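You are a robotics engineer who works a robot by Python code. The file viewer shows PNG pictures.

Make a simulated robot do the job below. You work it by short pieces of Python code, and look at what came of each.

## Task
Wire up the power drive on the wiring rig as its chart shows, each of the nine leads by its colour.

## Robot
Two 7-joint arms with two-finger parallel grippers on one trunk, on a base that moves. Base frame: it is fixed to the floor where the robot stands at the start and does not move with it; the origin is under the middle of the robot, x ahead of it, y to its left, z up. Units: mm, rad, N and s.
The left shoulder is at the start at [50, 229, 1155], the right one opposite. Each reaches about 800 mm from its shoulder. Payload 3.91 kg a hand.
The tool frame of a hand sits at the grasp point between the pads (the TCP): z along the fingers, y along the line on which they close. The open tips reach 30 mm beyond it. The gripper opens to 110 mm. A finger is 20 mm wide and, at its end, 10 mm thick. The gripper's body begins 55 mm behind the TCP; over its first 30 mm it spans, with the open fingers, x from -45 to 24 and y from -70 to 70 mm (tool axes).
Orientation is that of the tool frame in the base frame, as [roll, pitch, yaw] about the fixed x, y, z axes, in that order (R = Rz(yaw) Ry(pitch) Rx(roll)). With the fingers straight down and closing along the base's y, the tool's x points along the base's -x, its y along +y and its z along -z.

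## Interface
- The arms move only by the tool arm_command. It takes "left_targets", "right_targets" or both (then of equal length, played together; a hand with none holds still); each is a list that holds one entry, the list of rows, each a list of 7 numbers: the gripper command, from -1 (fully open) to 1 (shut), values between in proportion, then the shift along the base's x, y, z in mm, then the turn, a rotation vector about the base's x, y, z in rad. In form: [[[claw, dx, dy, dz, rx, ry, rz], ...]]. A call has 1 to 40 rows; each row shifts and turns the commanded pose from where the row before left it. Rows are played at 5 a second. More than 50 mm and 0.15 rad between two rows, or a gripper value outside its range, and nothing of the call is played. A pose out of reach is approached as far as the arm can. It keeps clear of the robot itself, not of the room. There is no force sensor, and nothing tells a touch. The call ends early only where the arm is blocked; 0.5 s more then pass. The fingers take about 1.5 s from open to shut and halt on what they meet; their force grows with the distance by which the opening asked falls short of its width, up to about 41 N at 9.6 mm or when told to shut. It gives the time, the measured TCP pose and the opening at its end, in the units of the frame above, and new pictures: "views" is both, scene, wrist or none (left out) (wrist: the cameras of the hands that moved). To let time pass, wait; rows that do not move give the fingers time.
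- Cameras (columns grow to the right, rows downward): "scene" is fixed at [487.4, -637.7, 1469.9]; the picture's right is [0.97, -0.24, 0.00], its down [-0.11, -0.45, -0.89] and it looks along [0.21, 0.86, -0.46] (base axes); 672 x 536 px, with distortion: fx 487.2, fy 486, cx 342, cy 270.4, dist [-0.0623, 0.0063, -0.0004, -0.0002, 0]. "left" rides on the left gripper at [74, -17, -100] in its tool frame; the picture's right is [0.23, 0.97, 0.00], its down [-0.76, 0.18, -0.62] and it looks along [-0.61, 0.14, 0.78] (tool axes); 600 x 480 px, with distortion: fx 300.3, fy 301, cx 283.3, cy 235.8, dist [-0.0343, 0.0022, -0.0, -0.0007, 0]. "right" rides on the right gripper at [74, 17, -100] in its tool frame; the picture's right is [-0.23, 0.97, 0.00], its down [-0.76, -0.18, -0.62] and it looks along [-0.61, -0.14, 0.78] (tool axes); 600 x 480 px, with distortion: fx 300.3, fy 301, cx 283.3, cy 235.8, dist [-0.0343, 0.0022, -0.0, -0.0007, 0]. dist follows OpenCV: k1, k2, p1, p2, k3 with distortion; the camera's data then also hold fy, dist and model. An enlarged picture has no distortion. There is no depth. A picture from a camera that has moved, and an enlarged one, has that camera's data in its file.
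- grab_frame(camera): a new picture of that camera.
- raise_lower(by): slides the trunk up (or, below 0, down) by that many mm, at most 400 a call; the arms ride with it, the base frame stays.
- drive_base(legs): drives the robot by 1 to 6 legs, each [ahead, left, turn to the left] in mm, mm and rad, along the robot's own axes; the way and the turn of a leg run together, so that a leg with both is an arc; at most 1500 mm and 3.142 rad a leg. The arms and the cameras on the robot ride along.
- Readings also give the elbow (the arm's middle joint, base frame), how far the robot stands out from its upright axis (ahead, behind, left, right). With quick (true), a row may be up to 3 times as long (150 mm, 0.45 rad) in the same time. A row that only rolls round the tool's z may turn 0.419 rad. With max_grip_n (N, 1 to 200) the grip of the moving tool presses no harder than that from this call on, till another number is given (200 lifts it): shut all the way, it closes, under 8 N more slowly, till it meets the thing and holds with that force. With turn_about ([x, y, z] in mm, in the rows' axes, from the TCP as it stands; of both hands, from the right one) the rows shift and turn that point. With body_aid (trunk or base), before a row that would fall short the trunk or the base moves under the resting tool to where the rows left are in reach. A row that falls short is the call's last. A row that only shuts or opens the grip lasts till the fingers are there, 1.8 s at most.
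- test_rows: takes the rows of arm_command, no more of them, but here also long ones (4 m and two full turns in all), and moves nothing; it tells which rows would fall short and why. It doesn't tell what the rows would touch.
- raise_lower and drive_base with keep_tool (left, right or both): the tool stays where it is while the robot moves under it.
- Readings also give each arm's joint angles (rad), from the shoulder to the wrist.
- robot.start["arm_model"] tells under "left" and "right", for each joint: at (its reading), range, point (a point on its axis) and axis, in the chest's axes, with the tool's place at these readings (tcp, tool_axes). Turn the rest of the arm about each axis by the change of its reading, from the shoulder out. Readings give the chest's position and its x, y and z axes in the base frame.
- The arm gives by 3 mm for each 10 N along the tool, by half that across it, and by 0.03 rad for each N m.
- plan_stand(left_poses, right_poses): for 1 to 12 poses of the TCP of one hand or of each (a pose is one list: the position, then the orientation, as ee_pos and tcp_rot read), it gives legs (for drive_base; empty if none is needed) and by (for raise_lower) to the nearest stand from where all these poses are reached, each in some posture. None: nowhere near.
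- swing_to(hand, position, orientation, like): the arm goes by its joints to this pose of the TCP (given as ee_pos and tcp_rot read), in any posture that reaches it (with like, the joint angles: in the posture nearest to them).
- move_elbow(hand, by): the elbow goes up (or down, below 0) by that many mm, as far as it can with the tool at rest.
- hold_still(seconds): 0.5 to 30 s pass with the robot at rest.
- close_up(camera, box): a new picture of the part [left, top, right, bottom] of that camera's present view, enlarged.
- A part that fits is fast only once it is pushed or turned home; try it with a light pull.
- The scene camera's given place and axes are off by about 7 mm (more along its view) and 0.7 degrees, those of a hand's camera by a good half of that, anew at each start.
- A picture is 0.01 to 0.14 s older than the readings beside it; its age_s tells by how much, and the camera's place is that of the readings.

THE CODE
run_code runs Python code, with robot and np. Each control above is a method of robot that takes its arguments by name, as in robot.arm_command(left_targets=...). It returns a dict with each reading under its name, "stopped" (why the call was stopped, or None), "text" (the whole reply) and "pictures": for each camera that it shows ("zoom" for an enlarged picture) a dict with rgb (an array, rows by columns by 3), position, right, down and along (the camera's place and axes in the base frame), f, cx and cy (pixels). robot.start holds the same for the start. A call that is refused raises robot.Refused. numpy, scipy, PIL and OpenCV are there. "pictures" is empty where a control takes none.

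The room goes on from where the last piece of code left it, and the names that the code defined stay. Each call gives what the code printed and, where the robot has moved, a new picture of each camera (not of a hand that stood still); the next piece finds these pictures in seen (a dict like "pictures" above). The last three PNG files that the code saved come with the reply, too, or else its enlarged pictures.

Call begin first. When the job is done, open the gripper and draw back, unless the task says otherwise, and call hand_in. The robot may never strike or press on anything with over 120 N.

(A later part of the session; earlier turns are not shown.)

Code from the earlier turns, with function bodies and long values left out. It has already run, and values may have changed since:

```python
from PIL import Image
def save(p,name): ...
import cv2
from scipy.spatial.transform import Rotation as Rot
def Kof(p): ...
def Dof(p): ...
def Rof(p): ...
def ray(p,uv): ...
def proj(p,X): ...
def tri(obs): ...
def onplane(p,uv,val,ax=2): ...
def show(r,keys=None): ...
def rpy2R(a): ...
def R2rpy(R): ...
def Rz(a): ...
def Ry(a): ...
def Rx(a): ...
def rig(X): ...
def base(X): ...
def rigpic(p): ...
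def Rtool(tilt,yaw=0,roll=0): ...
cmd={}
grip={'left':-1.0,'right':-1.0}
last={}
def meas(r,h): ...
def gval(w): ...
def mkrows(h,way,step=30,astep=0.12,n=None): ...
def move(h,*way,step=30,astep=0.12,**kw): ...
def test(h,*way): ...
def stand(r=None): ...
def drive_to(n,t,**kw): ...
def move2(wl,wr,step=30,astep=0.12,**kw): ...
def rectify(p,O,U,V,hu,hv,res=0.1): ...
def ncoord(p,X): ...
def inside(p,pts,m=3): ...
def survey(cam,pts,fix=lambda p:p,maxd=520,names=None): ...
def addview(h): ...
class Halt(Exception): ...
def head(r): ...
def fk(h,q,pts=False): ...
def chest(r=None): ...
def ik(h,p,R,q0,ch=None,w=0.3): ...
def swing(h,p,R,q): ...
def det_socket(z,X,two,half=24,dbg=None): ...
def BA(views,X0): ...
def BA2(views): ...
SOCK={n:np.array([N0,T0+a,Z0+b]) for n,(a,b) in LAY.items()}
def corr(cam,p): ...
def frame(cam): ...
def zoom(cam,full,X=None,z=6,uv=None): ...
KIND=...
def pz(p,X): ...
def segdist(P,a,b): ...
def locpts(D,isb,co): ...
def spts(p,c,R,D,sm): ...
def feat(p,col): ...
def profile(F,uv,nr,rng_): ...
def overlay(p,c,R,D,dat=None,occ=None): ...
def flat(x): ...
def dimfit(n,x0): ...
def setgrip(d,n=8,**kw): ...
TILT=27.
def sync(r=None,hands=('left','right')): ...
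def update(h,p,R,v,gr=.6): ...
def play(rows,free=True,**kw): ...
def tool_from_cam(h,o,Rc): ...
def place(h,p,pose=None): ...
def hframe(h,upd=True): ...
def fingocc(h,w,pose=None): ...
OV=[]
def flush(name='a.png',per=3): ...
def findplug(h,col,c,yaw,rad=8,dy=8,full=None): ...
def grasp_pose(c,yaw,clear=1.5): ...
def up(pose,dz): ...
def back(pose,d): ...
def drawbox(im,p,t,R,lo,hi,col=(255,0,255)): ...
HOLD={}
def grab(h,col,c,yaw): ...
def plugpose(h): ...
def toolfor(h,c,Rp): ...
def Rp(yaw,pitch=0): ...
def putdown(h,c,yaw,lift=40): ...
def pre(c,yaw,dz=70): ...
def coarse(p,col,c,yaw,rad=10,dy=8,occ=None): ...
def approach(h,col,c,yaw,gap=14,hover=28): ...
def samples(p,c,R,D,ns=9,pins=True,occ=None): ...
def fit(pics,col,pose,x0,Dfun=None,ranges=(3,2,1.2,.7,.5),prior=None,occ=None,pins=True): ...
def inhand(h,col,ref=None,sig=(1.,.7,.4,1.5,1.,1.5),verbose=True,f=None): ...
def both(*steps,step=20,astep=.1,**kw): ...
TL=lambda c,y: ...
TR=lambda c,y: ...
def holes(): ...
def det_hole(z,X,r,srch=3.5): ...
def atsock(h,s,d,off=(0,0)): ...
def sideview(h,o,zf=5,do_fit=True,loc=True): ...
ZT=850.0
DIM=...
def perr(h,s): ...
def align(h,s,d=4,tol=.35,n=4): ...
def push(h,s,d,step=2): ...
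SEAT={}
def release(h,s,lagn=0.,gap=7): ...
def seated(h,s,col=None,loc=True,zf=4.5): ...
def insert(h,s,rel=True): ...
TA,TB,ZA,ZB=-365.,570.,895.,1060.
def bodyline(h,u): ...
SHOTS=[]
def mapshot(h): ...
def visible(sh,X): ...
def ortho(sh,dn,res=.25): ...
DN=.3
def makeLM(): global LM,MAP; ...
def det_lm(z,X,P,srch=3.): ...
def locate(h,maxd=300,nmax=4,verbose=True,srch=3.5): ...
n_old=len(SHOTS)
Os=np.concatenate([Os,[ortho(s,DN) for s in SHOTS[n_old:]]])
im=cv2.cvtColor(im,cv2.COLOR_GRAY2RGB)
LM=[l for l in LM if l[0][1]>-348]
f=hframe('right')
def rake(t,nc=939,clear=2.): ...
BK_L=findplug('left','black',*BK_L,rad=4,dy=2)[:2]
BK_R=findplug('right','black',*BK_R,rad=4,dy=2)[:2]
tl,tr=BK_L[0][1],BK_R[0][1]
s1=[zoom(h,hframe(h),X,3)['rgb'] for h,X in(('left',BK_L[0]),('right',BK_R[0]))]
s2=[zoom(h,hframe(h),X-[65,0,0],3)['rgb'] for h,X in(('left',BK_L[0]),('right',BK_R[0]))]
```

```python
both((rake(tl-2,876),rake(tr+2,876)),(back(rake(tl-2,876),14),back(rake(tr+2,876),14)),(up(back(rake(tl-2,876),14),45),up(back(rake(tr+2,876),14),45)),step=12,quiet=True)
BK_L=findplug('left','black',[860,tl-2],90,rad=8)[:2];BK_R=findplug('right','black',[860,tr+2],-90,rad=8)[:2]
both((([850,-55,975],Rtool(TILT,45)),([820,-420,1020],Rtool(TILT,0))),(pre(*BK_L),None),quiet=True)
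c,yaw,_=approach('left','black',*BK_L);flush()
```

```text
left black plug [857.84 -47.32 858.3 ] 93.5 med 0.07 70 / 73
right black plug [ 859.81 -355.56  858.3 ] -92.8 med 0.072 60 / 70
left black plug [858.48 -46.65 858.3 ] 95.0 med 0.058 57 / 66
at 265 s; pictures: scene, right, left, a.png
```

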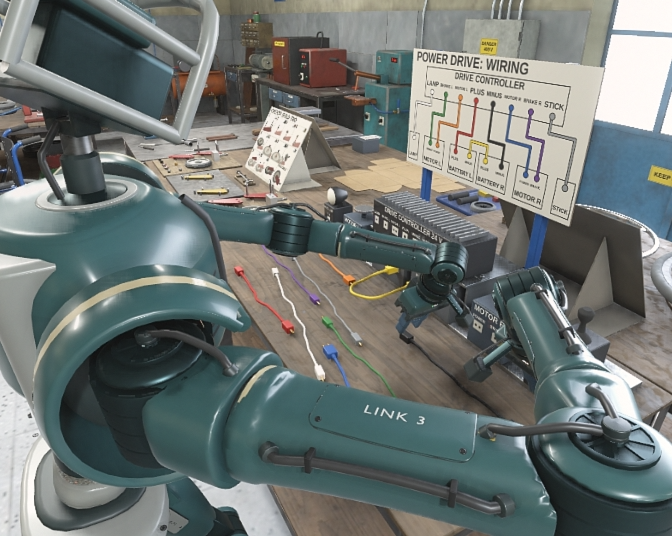

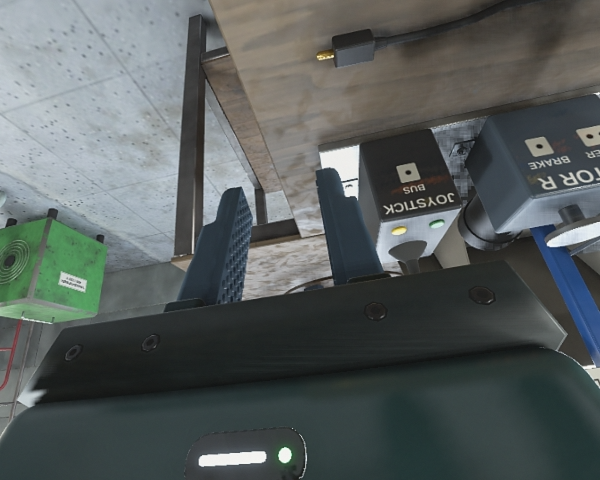

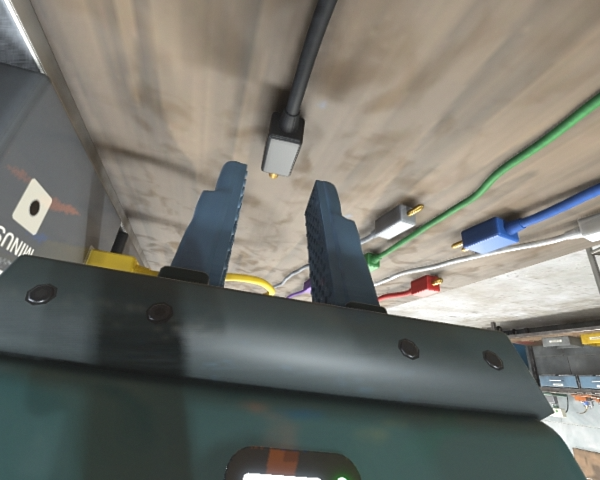

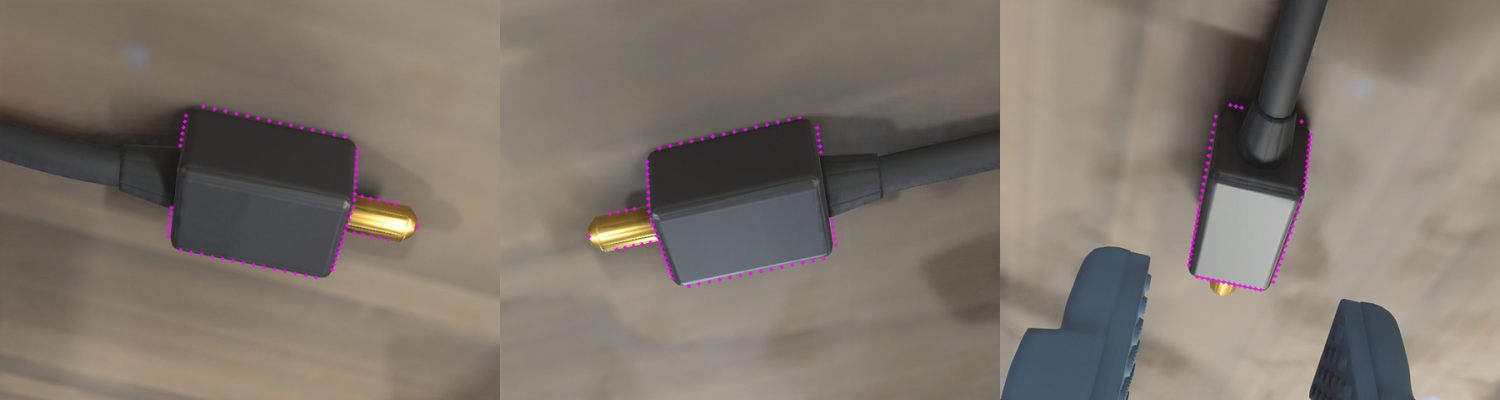

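```python
grab('left','black',c,yaw)
a,_=plugpose('left')
move('left',TL(a+[0,0,20],92),TL(a+[18,-14,30],50),step=15,astep=.1,quiet=True)
c,yaw,_=findplug('right','black',BK_R[0]+[0,8,0],-88,rad=14,dy=12)
move('right',([840,-380,990],Rtool(TILT,-45)),pre(c,yaw),quiet=True)
c,yaw,_=approach('right','black',c,yaw);flush(per=4)
```

```text
left black plug [857.8  -45.72 858.3 ] 94.5 med 0.057 61 / 66
left black plug [857.38 -45.79 858.3 ] 94.2 med 0.02 60 / 66
before closing, in tool [ 0.7   0.36 26.95]
left at [858.67 -56.71 882.7 ] err [0.   0.62 0.07] aerr [0.1  0.05 0.08] w 16.0
left black in hand [ 0.58  0.14 26.8 ] ang [ 0.7  -0.06  1.27] change [ 0.03  0.14  0.18  0.7  -0.06  1.27] med 0.053 25 / 29
right black plug [ 855.93 -348.59  858.3 ] -74.7 med 0.059 61 / 65
right black plug [ 855.07 -347.54  858.3 ] -75.1 med 0.067 63 / 66
at 275 s; pictures: scene, right, left, a.png
```

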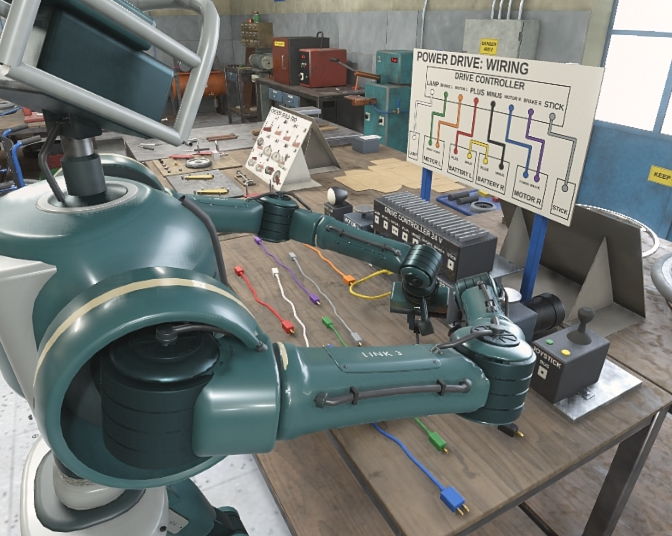

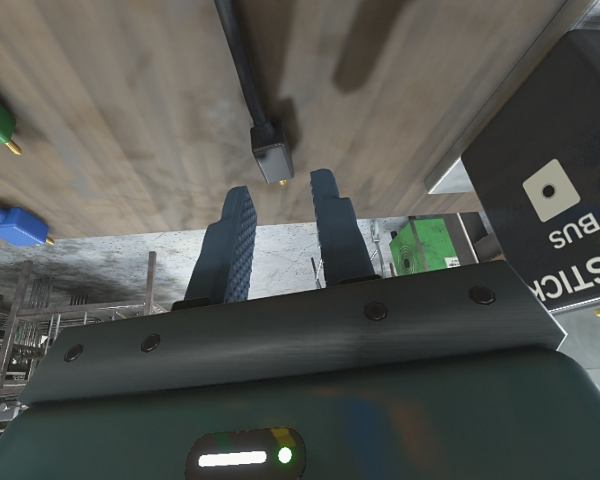

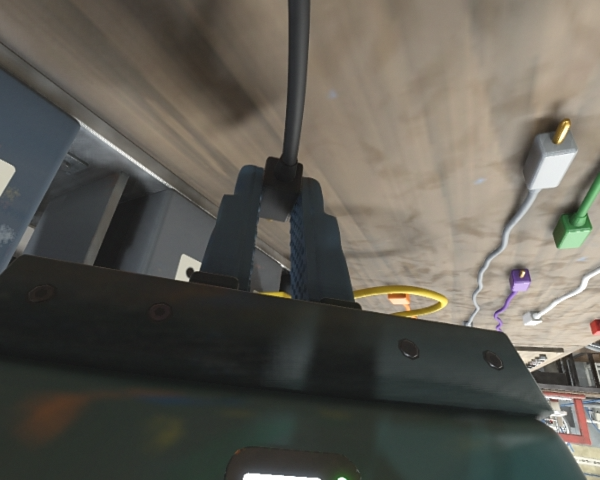

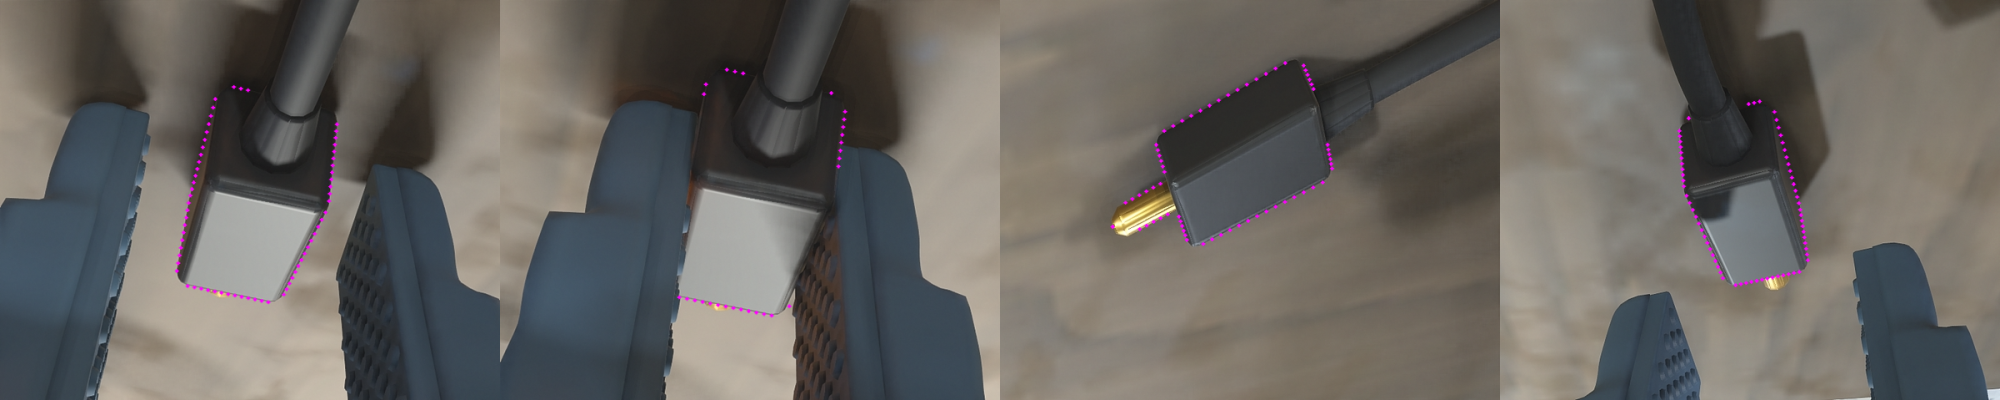

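```python
grab('right','black',c,yaw);OV.clear()
a,_=plugpose('left');b,_=plugpose('right')
both((TL([850,-70,905],55),TR([845,-338,905],-60)),quiet=True)
for h in('left','right'):
    inhand(h,'black',sig=(2,1,1.5,1,.7,1));OV.pop();inhand(h,'black',sig=(2,1,1.5,1,.7,1))
Image.fromarray(np.hstack(OV)).save('a.png');OV.clear()
```

```text
right black plug [ 856.45 -347.24  858.3 ] -75.0 med 0.061 60 / 65
right black plug [ 855.4 -346.4  858.3] -75.8 med 0.045 49 / 67
before closing, in tool [ 1.8  -0.9  26.81]
right at [ 853.08 -334.51  884.2 ] err [-0.52  1.39  1.21] aerr [-0.2  -0.4   0.12] w 15.6
right black in hand [ 0.89  0.37 27.32] ang [-0.08  0.28 -1.82] change [ 1.04  0.37 -0.04 -0.08  0.28 -1.82] med 0.03 25 / 32
left black in hand [-0.    0.26 27.82] ang [ 0.71 -0.09  1.14] change [ 0.99  0.09 -0.65  0.02 -0.03 -0.13] med 0.01 27 / 28
left black in hand [-0.16  0.27 28.09] ang [ 0.65 -0.26  1.06] change [ 0.26  0.   -0.17 -0.06 -0.18 -0.08] med 0.014 27 / 28
right black in hand [-0.79 -0.18 29.77] ang [-0.7   0.41 -1.93] change [ 2.63 -0.47 -1.41 -0.62  0.12 -0.11] med 0.02 24 / 25
right black in hand [-1.03 -0.2  30.21] ang [-1.    0.22 -1.71] change [ 0.42 -0.   -0.28 -0.3  -0.19  0.21] med 0.024 23 / 24
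at 279 s; pictures: scene, right, left, a.png
```

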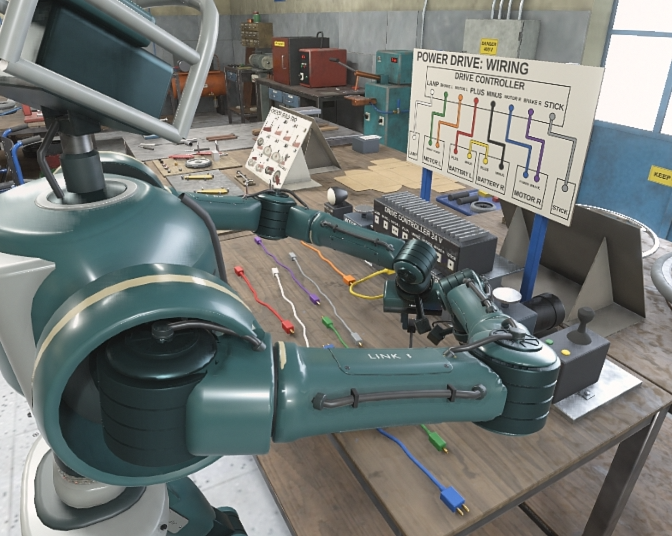

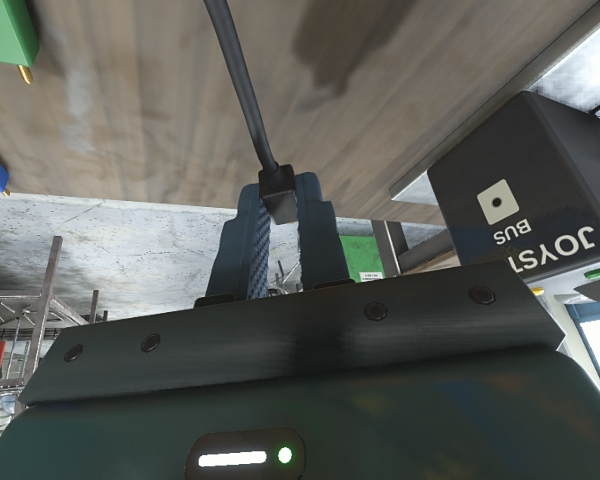

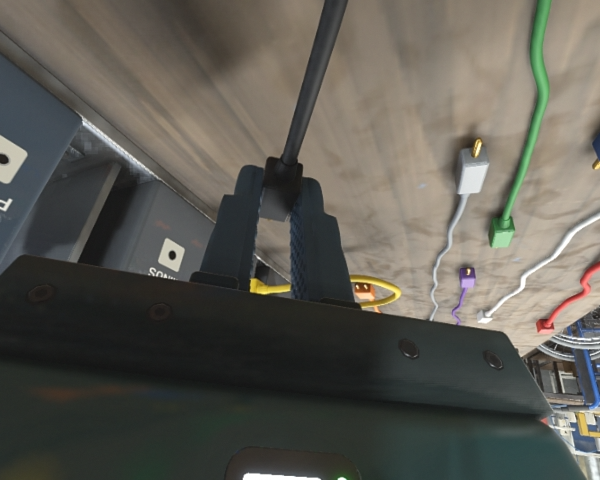

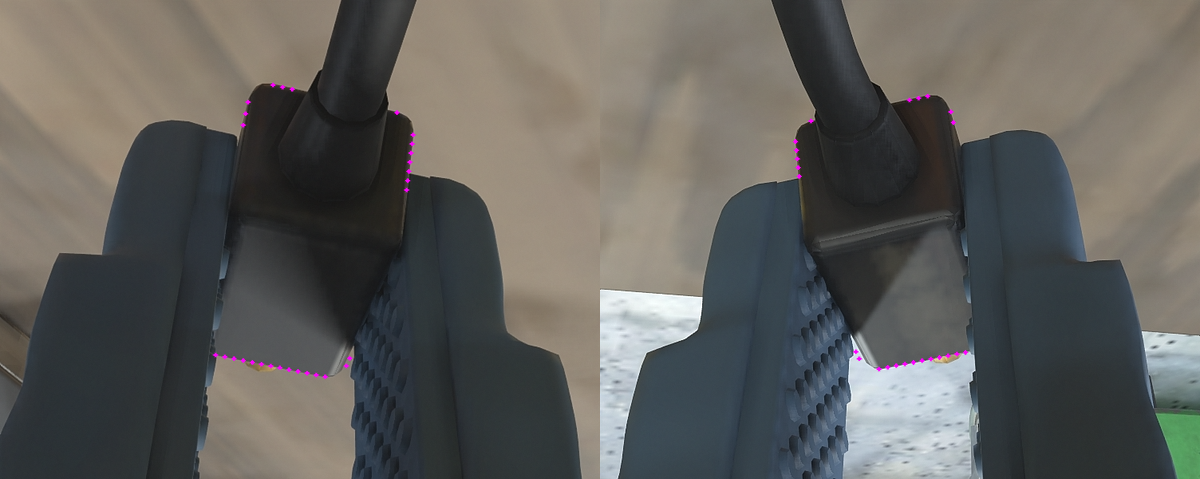

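```python
def feat(p,col):
    key='feat2'+col
    if key not in p:
        a=cv2.GaussianBlur(p['rgb'].astype(np.float32),(0,0),1.0)+12;s=a.sum(2,keepdims=True)
        if col in('black','white','grey'):
            g=s/3;p[key]=np.concatenate([(a-g)/450,g/{'black':400,'white':700,'grey':900}[col]],2).astype(np.float32)
        else: p[key]=np.concatenate([a/s,.03*np.log(s)],2).astype(np.float32)
    return p[key]
NOM={'left':(.1,[.3,0,.5]),'right':(.2,[.5,0,.15])}
def nominal(h,c):
    c=np.array(c,float);c[1]=NOM[h][0];return c,Rtool(TILT).T@Rot.from_rotvec(np.radians(NOM[h][1])).as_matrix()
for h,c0 in(('left',[.4,0,27.4]),('right',[.6,0,27.8])):
    inhand(h,'black',nominal(h,c0),sig=(2,.3,1.5,.5,.5,.4));OV.pop();inhand(h,'black',sig=(2,.3,1.5,.5,.5,.4))
Image.fromarray(np.hstack(OV)).save('b.png');OV.clear()
both((TL([840,-95,1000],25),TR([840,-315,990],-30)),(TL([840,-115,1020],0),TR([840,-290,980],0)),quiet=True)
drive_to(286,45)
both((TL([875,135,1005],-12),atsock('right','bR_minus',25)))
locate('left');locate('right');x=sideview('right','left');flush()
```

```text
left black in hand [ 0.09  0.16 27.68] ang [ 0.25 -0.13  0.49] change [ 0.4   0.05 -0.11 -0.05 -0.13 -0.01] med 0.008 28 / 29
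left black in hand [ 0.03  0.16 27.79] ang [ 0.19 -0.26  0.45] change [ 0.11 -0.   -0.07 -0.06 -0.13 -0.04] med 0.015 28 / 29
right black in hand [-0.88  0.11 29.94] ang [0.41 0.12 0.11] change [ 2.29 -0.11 -1.24 -0.09  0.12 -0.04] med 0.009 24 / 24
right black in hand [-1.1   0.03 30.29] ang [0.29 0.04 0.08] change [ 0.35 -0.08 -0.21 -0.12 -0.08 -0.03] med 0.011 24 / 24
stand [286.61  45.46  -0.63]
left at [ 862.63  139.87 1029.9 ] err [-0.16  2.26  0.07] aerr [ 0.03 -0.14  0.04] w 15.9
right at [894.   -25.03 937.9 ] err [-1.88 -0.92  0.02] aerr [-0.09  0.11  0.09] w 15.6
left located by 41 corr [-0.5   0.39 -0.62  1.12 -0.76 -1.06] sd [0.08 0.12 0.11] res med/max 0.2 1.3
right located by 15 corr [ 0.17 -0.23 -0.09 -0.82 -0.52 -0.37] sd [0.14 0.15 0.19] res med/max 0.1 0.5
side view correction [-0.57 -0.27  0.28] 0.021 17 / 18
at 290 s; pictures: scene, right, left, b.png, a.png
```

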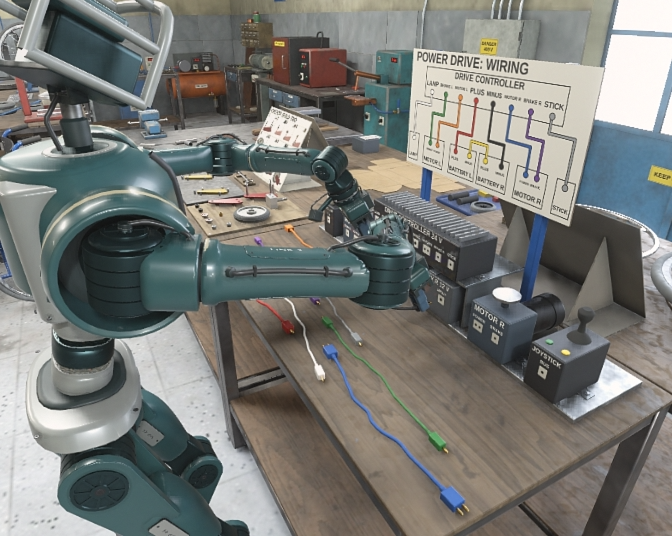

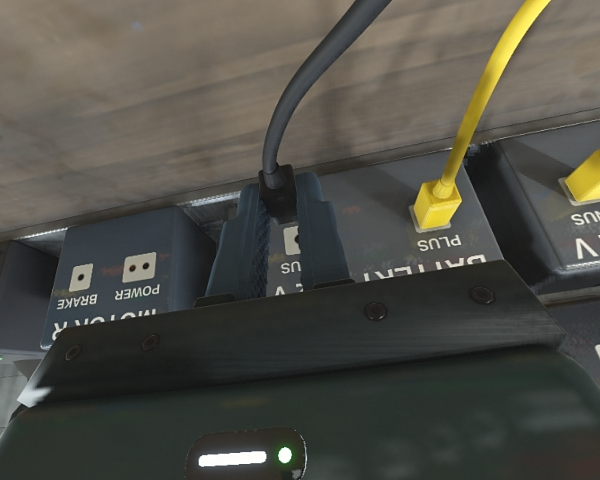

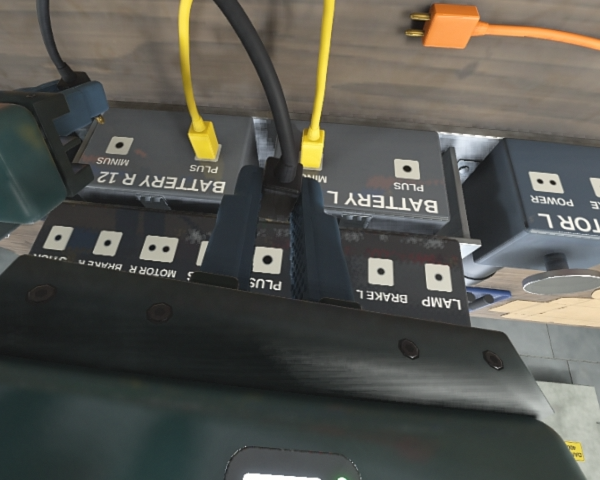

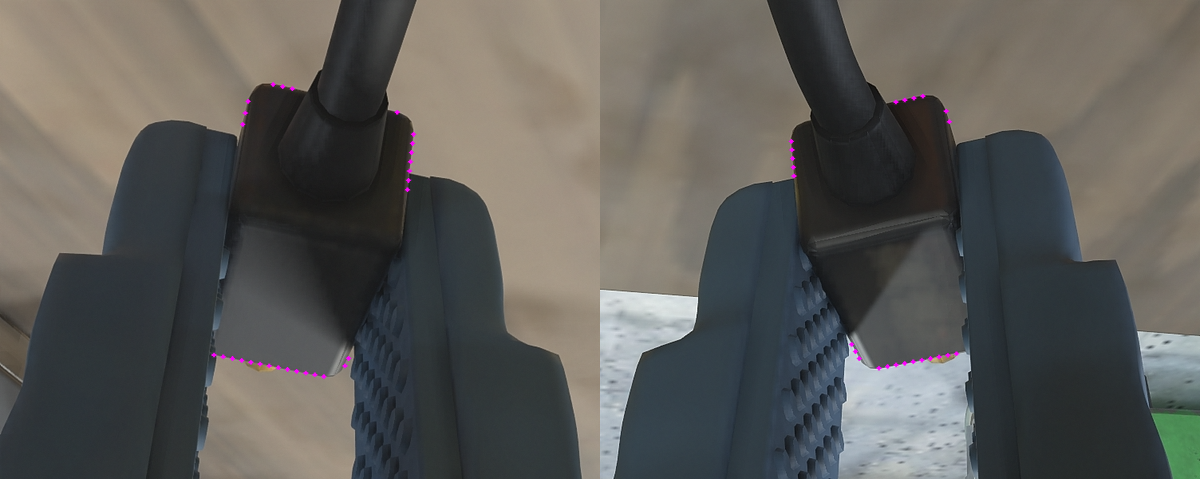

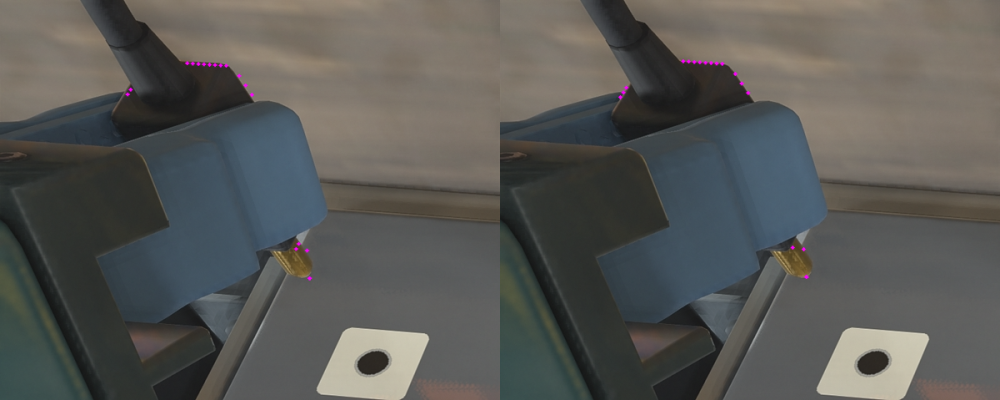

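```python
def fixhold(h,x):
    col,c,R=HOLD[h];HOLD[h]=(col,c+cmd[h][1].T@np.array(x,float),R)
def insert(h,s,rel=True,refit=True):
    col=HOLD[h][0]
    if refit:
        x,inf=inhand(h,col,sig=(1.5,.4,1,.6,.6,.5))
        if inf['inl']<.7*inf['n']: raise Halt('in-hand fit poor')
    locate(h)
    e=align(h,s)
    if np.abs(e[1:]).max()>.6: raise Halt('not aligned')
    tot=np.zeros(3);e,lag=push(h,s,3-e[0]);tot+=lag;last['tot']=tot
    if e[0]<1.5 or tot[0]<-1.8: raise Halt('pin did not enter')
    e,lag=push(h,s,9.5-e[0]);tot+=lag
    if e[0]<5.5: raise Halt('pin stuck')
    for d in(6,2,2,1.5,1.5):
        e0=e[0];e,lag=push(h,s,d);tot+=lag
        if tot[0]<-7.5 or (e[0]>12.3 and e[0]-e0<.5): break
    print('total lag',tot);home=e[0]
    if refit: x,inf=inhand(h,col,sig=(1,1,1,1,2,1));OV.pop();e,a=perr(h,s);print('tip',e)
    if e[0]<12.2: raise Halt('not home')
    home=e[0];t,R=cmd[h];cmd[h]=(t-[tot[0],0,0],R);tot[0]=0
    e,lag=push(h,s,(t-cmd[h][0])[0]-1.2);lagn=lag[0];print('pull: lag',lagn)
    if e[0]<home-.9: raise Halt('came out under a light pull')
    if rel: release(h,s,lagn);seated(h,s)
fixhold('right',[-.57,0,.3])
insert('right','bR_minus',refit=False);flush()
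```

```text
right located by 15 corr [-0.   -0.03  0.   -0.29 -0.51 -0.51] sd [0.14 0.15 0.19] res med/max 0.2 0.5
 align tip [-2.3  -0.03 -0.07] ang [-0.05  0.06  0.05]
 push tip [ 2.51 -0.21 -0.19] ang [-0.06  0.06  0.1 ] lag [-0.49 -0.22 -0.11]
 push tip [ 7.08 -0.21 -0.2 ] ang [-0.07  0.23  0.09] lag [-2.35  0.01  0.11]
 push tip [ 9.66 -0.22 -0.18] ang [-0.11  0.56  0.01] lag [-3.27  0.07  0.25]
 push tip [12.2  -0.21 -0.24] ang [-0.03  0.63  0.07] lag [ 0.57 -0.07 -0.01]
 push tip [13.88 -0.2  -0.3 ] ang [-0.09  0.69  0.12] lag [-0.29 -0.01 -0.01]
 push tip [13.93 -0.22 -0.31] ang [-0.14  0.83  0.06] lag [-1.39  0.05  0.09]
total lag [-7.21 -0.16  0.33]
 push tip [13.8  -0.21 -0.28] ang [0.25 0.08 0.24] lag [ 0.72 -0.3  -0.52]
pull: lag 0.7233751662874965
seated bR_minus black gap -4.18 [ 0.05 -0.13 -1.15  0.24 -1.12] 0.073 56 / 66
at 314 s; pictures: scene, right, a.png
```

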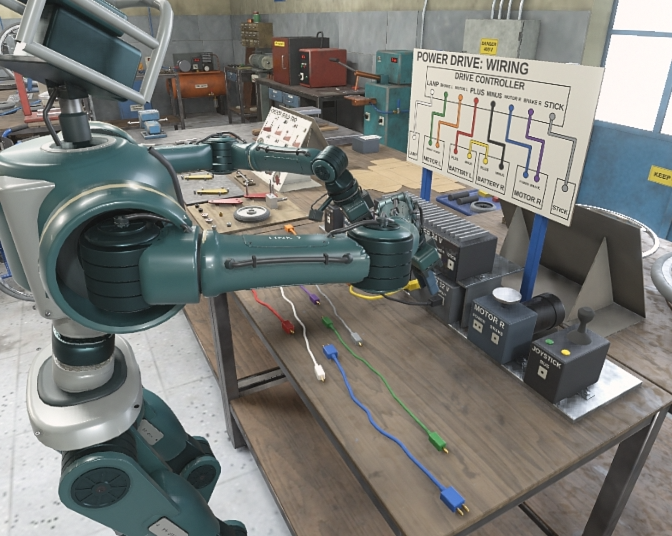

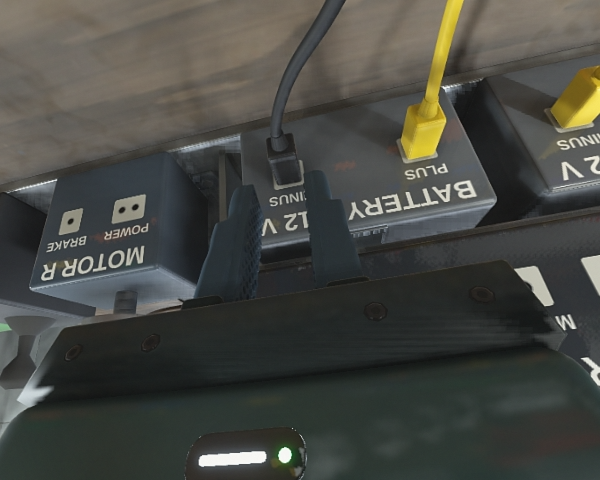

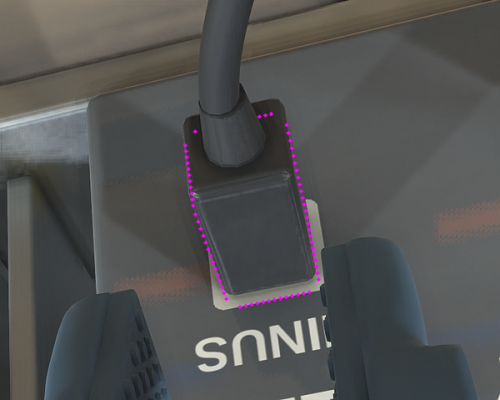

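```python
def seated(h,s,col=None,loc=True,zf=4.5):
    col=col or SEAT[s];D=DIM[KIND[col]]
    if loc: locate(h,verbose=False,nmax=3)
    c0=SOCK[s]-[14.6,0,0];f=place(h,frame(h));z=zoom(h,f,c0,zf);occ=fingocc(h,(1-grip[h])*55)
    pose=lambda x:(c0+x[:3],Rot.from_rotvec(np.radians(x[3:])).as_matrix())
    x,inf=fit([z],col,pose,np.zeros(6),ranges=(1.1,.8,.5),prior=lambda x:x/np.array([5,.4,.2,3,.7,.7])*.15,occ=occ,pins=False)
    print('seated',s,col,'gap %.2f'%-x[0],x[1:],inf['med'],inf['inl'],'/',inf['n']);OV.append(overlay(z,*pose(x),D,occ=occ));return x
seated('right','bR_minus')
move('right',([890,-60,1010],Rtool(TILT,0)),([890,-85,1030],Rtool(TILT,25)),quiet=True)
move('left',atsock('left','c_minus',25),step=15)
locate('left');locate('right');x=sideview('left','right');flush()
```

```text
seated bR_minus black gap -0.25 [ 0.31 -0.21 -1.51  0.92 -2.05] 0.075 55 / 65
left at [ 897.38   82.21 1032.4 ] err [-0.77 -2.58  0.16] aerr [ 0.   -0.07 -0.18] w 15.5
left located by 48 corr [-0.3  -0.39  0.66  0.55 -0.97 -0.55] sd [0.1  0.08 0.07] res med/max 0.1 0.5
right located by 38 corr [ 0.19  0.33  0.13  0.39 -1.02 -0.92] sd [0.11 0.13 0.11] res med/max 0.1 0.7
side view correction [-0.66 -0.02  0.57] 0.061 18 / 24
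at 322 s; pictures: scene, right, left, a.png
```

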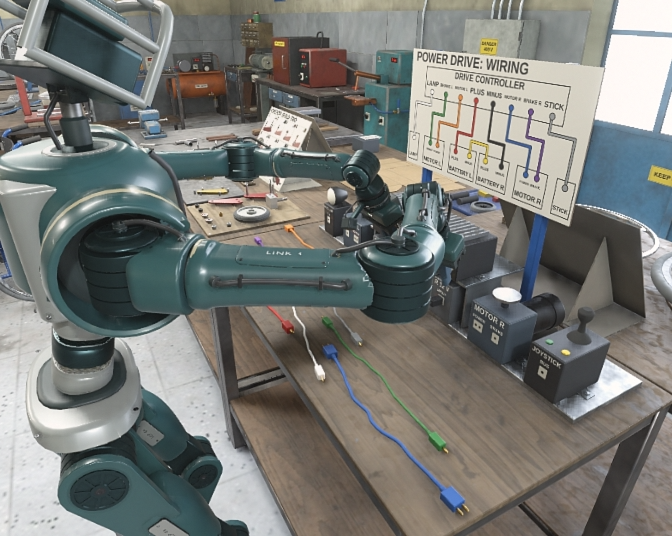

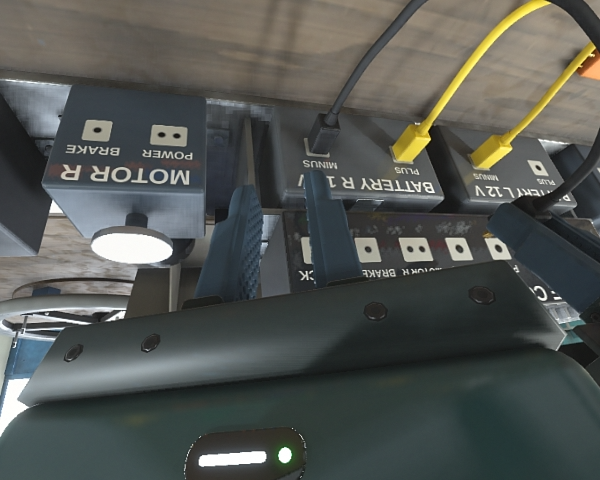

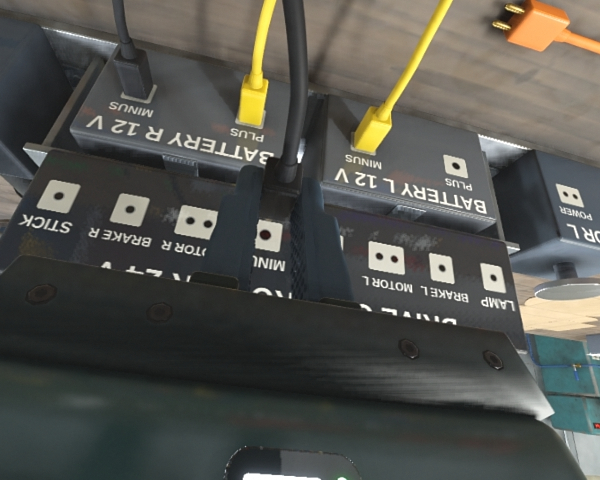

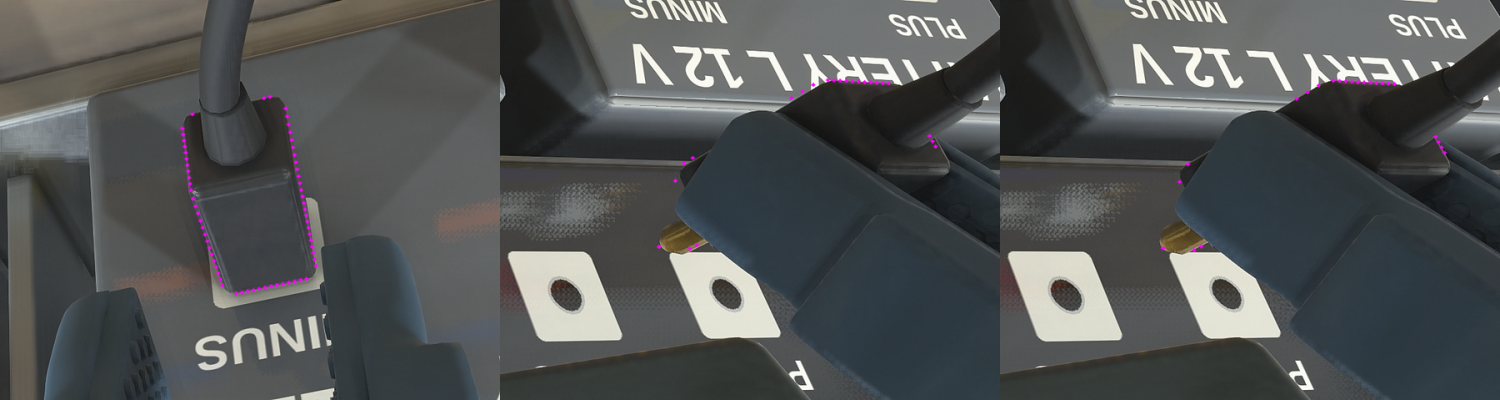

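```python
fixhold('left',[-.55,0,.4])
insert('left','c_minus',refit=False);flush()
```

```text
left located by 50 corr [-0.04 -0.01 -0.01  0.89 -0.41  0.85] sd [0.1  0.08 0.07] res med/max 0.1 0.4
 align tip [-4.81  0.04  0.58] ang [0.02 0.04 0.29]
 align tip [-3.87 -0.66 -0.67] ang [-0.4   0.23 -0.17]
 align tip [-3.5   0.31  0.22] ang [ 0.05  0.02 -0.21]
 push tip [2.58 0.32 0.05] ang [ 0.09  0.03 -0.16] lag [-0.41 -0.04 -0.16]
 push tip [7.57 0.36 0.01] ang [ 0.13  0.14 -0.11] lag [-1.88 -0.01  0.03]
 push tip [12.53  0.3  -0.01] ang [0.24 0.42 0.04] lag [-0.92 -0.22  0.18]
 push tip [13.66  0.29 -0.03] ang [ 0.19  0.45 -0.02] lag [-0.86  0.05 -0.  ]
 push tip [13.63  0.32 -0.05] ang [ 0.21  0.61 -0.  ] lag [-1.96  0.01  0.1 ]
total lag [-6.03 -0.2   0.15]
 push tip [13.69  0.3   0.01] ang [ 0.19  0.05 -0.04] lag [ 1.02  0.01 -0.33]
pull: lag 1.020160259582667
seated c_minus black gap -0.19 [ 0.26 -0.11 -0.47  1.26 -0.03] 0.062 65 / 66
at 333 s; pictures: scene, left, a.png
```

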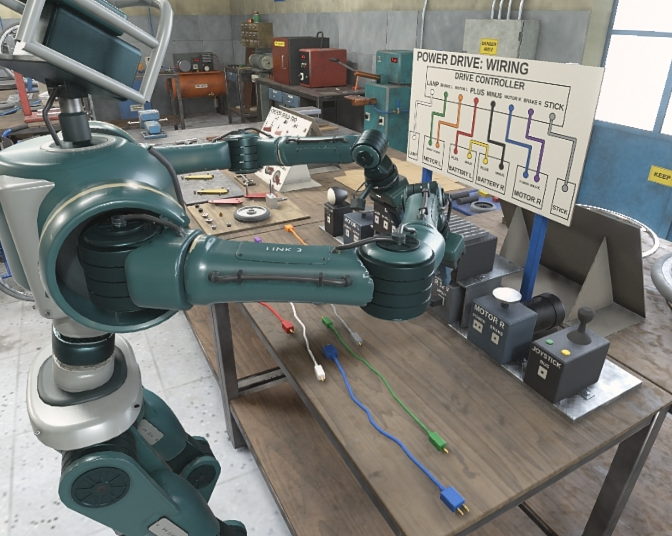

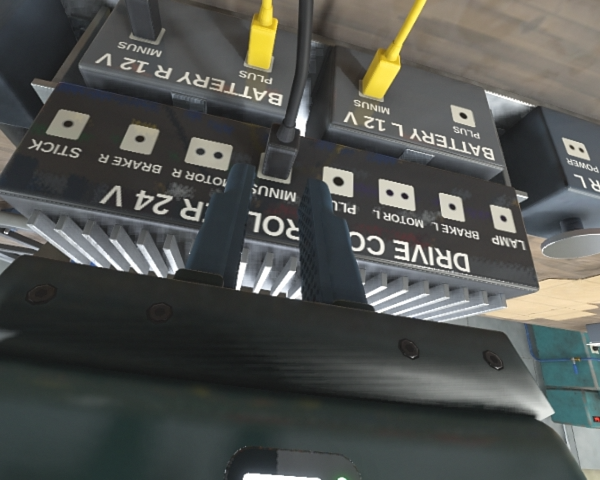

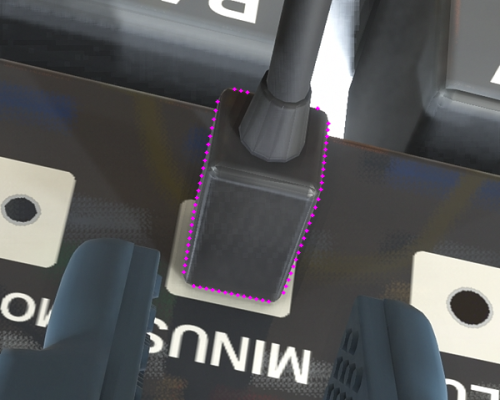

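```python
both((([850,230,1090],Rtool(TILT,10)),([850,-130,1090],Rtool(TILT,-10))),quiet=True)
drive_to(150,255)
both((([680,420,1000],Rtool(TILT,45)),([700,60,1020],Rtool(TILT,0))),(pre([635,415],90),None),quiet=True)
c,yaw,_=findplug('left','red',[635,415],92,rad=14)
c,yaw,_=approach('left','red',c,yaw)
cr,yr,_=findplug('right','red',[646,105],-88,rad=14);flush()
```

```text
stand [147.45 257.14   0.35]
left red plug [634.72 420.64 858.3 ] 92.7 med 0.019 66 / 66
left red plug [634.78 420.65 858.3 ] 92.9 med 0.074 66 / 66
right red plug [645.2 105.4 858.3] -80.0 med nan 0 / 65
at 343 s; pictures: scene, right, left, a.png
```

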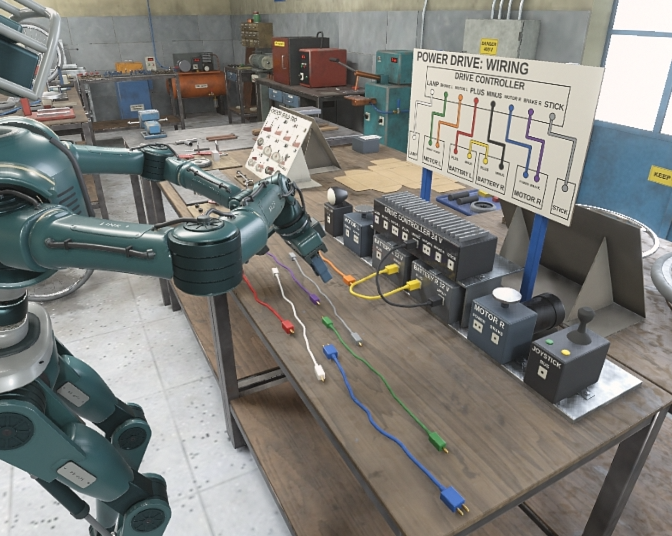

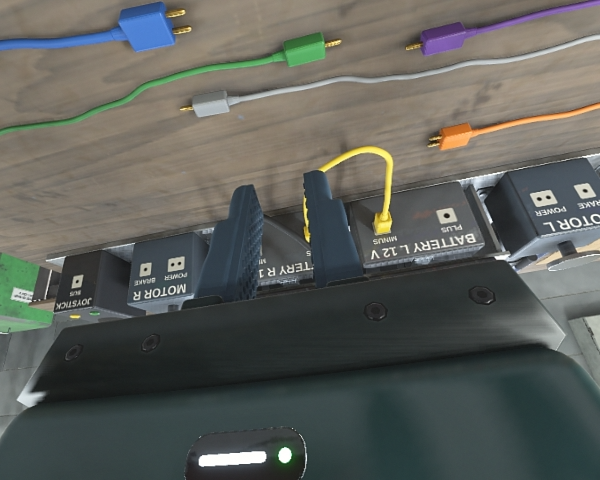

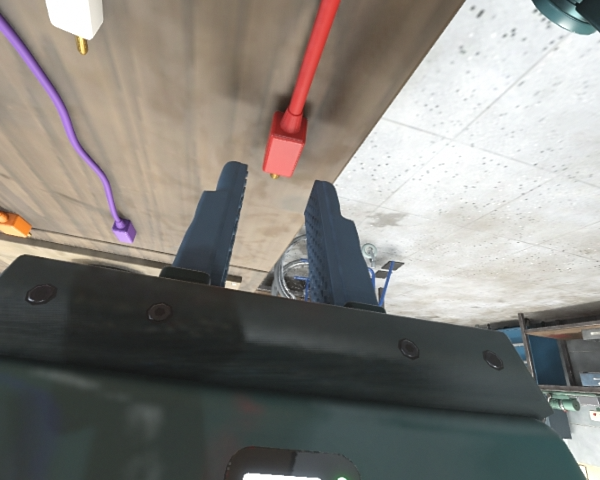

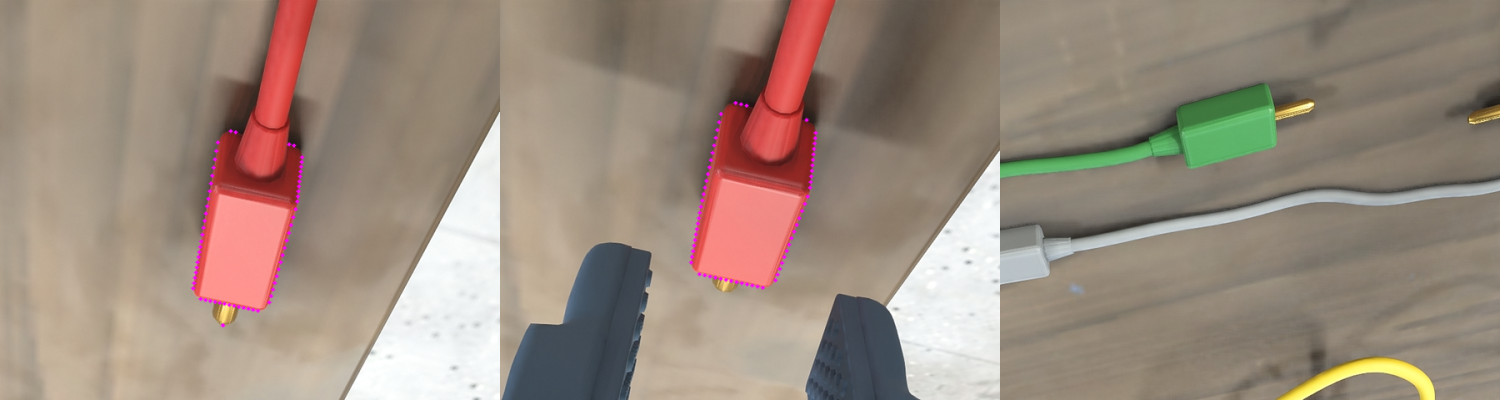

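```python
def grab(h,col,c,yaw):
    D=DIM[KIND[col]]
    move(h,up(grasp_pose(c,yaw),8),step=10,quiet=True)
    c,yaw,inf=findplug(h,col,c,yaw,rad=2.4,dy=0);OV.pop()
    move(h,grasp_pose(c,yaw),step=4,quiet=True)
    c,yaw,inf=findplug(h,col,c,yaw,rad=2.4,dy=0);OV.pop()
    t,R=cmd[h];ct=R.T@(c-t);print('before closing, in tool',ct)
    if abs(ct[1])>3.5 or abs(ct[0]-1)>4 or inf['inl']<.6*inf['n']: raise Halt('grasp off')
    grip[h]=gval(D['W']+1);play({h:[[grip[h],0,0,0,0,0,0]]*2},check=False,quiet=True)
    grip[h]=1.;r=play({h:[[1.,0,0,0,0,0,0]]*3},check=False,quiet=True);print('width',r[h+'_width'])
    if abs(r[h+'_width']-(D['W']-1))>1.3: raise Halt('width off')
    inhand(h,col,nominal(h,ct),sig=(1.5,.3,1,.6,.5,.5))
    return r
grab('left','red',c,yaw)
a,_=plugpose('left')
move('left',TL(a+[0,0,20],92),TL(a+[18,-12,35],50),step=15,astep=.1,quiet=True)
move('right',([670,90,1000],Rtool(TILT,-45)),pre([642,118],-80),quiet=True)
c,yaw,_=findplug('right','red',[642,118],-78,rad=14,dy=12)
c,yaw,_=approach('right','red',c,yaw,gap=12);flush()
```

```text
left red plug [634.68 418.86 858.3 ] 93.3 med 0.063 61 / 66
left red plug [634.9  416.77 858.3 ] 93.6 med 0.066 55 / 67
before closing, in tool [ 3.11 -0.2  26.36]
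width 15.8
left red in hand [ 0.62 -0.13 28.83] ang [0.12 0.29 0.62] change [ 3.34 -0.26 -1.06 -0.18  0.29  0.12] med 0.006 29 / 29
right red plug [639.76 122.72 858.3 ] -73.0 med 0.071 65 / 65
right red plug [639.62 121.32 858.3 ] -72.6 med 0.004 65 / 65
at 353 s; pictures: scene, right, left, a.png
```

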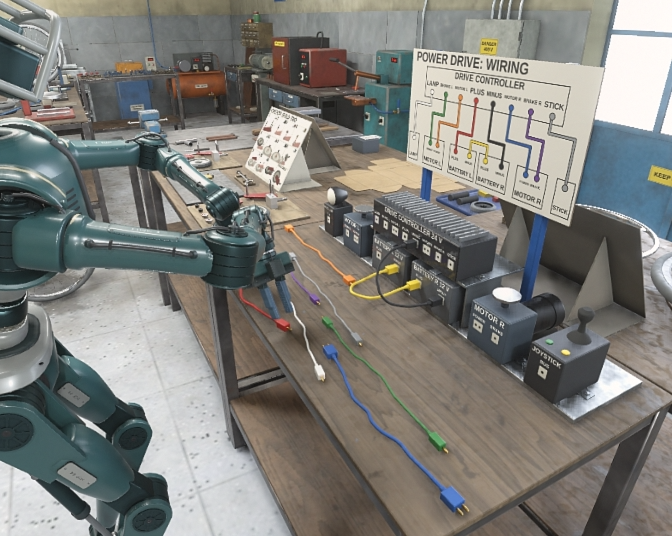

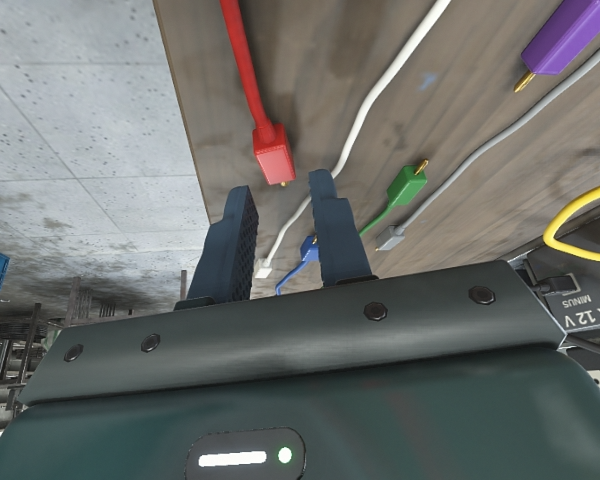

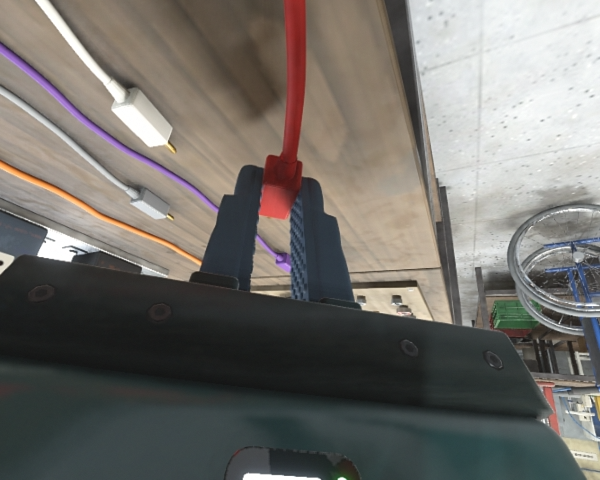

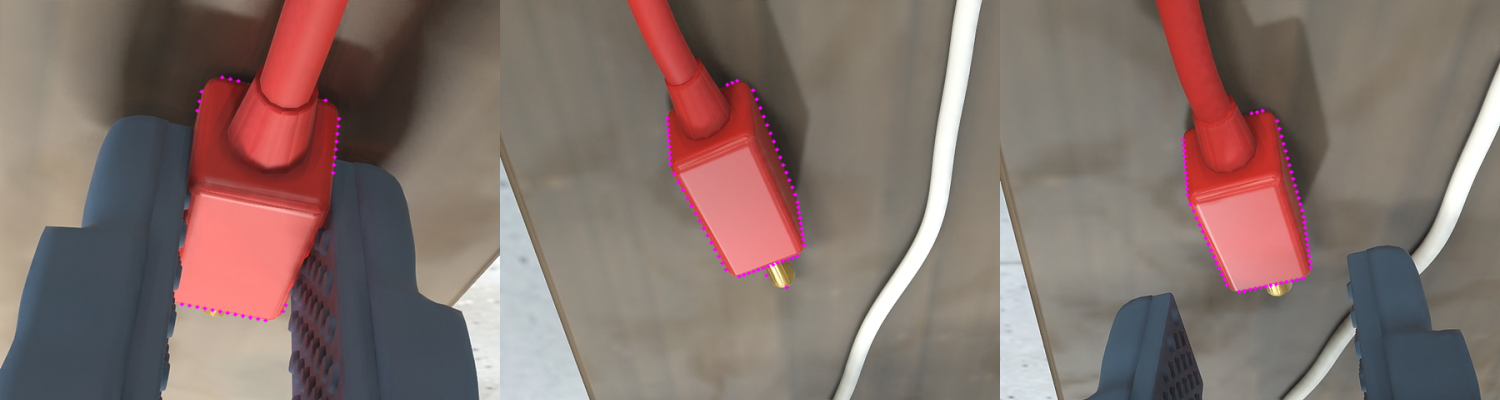

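```python
grab('right','red',c,yaw)
a,_=plugpose('left');b,_=plugpose('right')
both((TL(a+[0,0,25],50),TR(b+[0,8,50],-70)),(TL([690,380,1000],25),TR([685,150,1010],-35)),(TL([700,350,1030],0),TR([700,175,1075],0)),quiet=True)
for h in('left','right'): inhand(h,'red',sig=(1.5,.3,1,.6,.5,.5))
flush();drive_to(286,150);print(plugpose('left')[0],plugpose('right')[0])
```

```text
right red plug [639.68 122.6  858.3 ] -72.6 med 0.055 66 / 66
right red plug [639.91 122.63 858.3 ] -72.6 med 0.051 67 / 67
before closing, in tool [ 0.46  0.28 27.13]
width 15.8
right red in hand [-0.    0.25 27.13] ang [ 0.1  -0.28  0.08] change [ 0.42  0.05  0.2  -0.4  -0.28 -0.07] med 0.053 26 / 26
left red in hand [ 0.03  0.08 29.99] ang [0.22 0.41 0.69] change [ 1.06  0.19 -0.76  0.1   0.12  0.07] med 0.024 29 / 29
right red in hand [-0.29  0.12 27.74] ang [ 0.08 -0.3  -0.23] change [ 0.53 -0.13 -0.41 -0.02 -0.02 -0.31] med 0.006 26 / 26
stand [287.73 148.85  -0.34]
[ 842.51  234.69 1030.77] [ 841.4    60.2  1076.19]
at 363 s; pictures: scene, right, left, a.png
```

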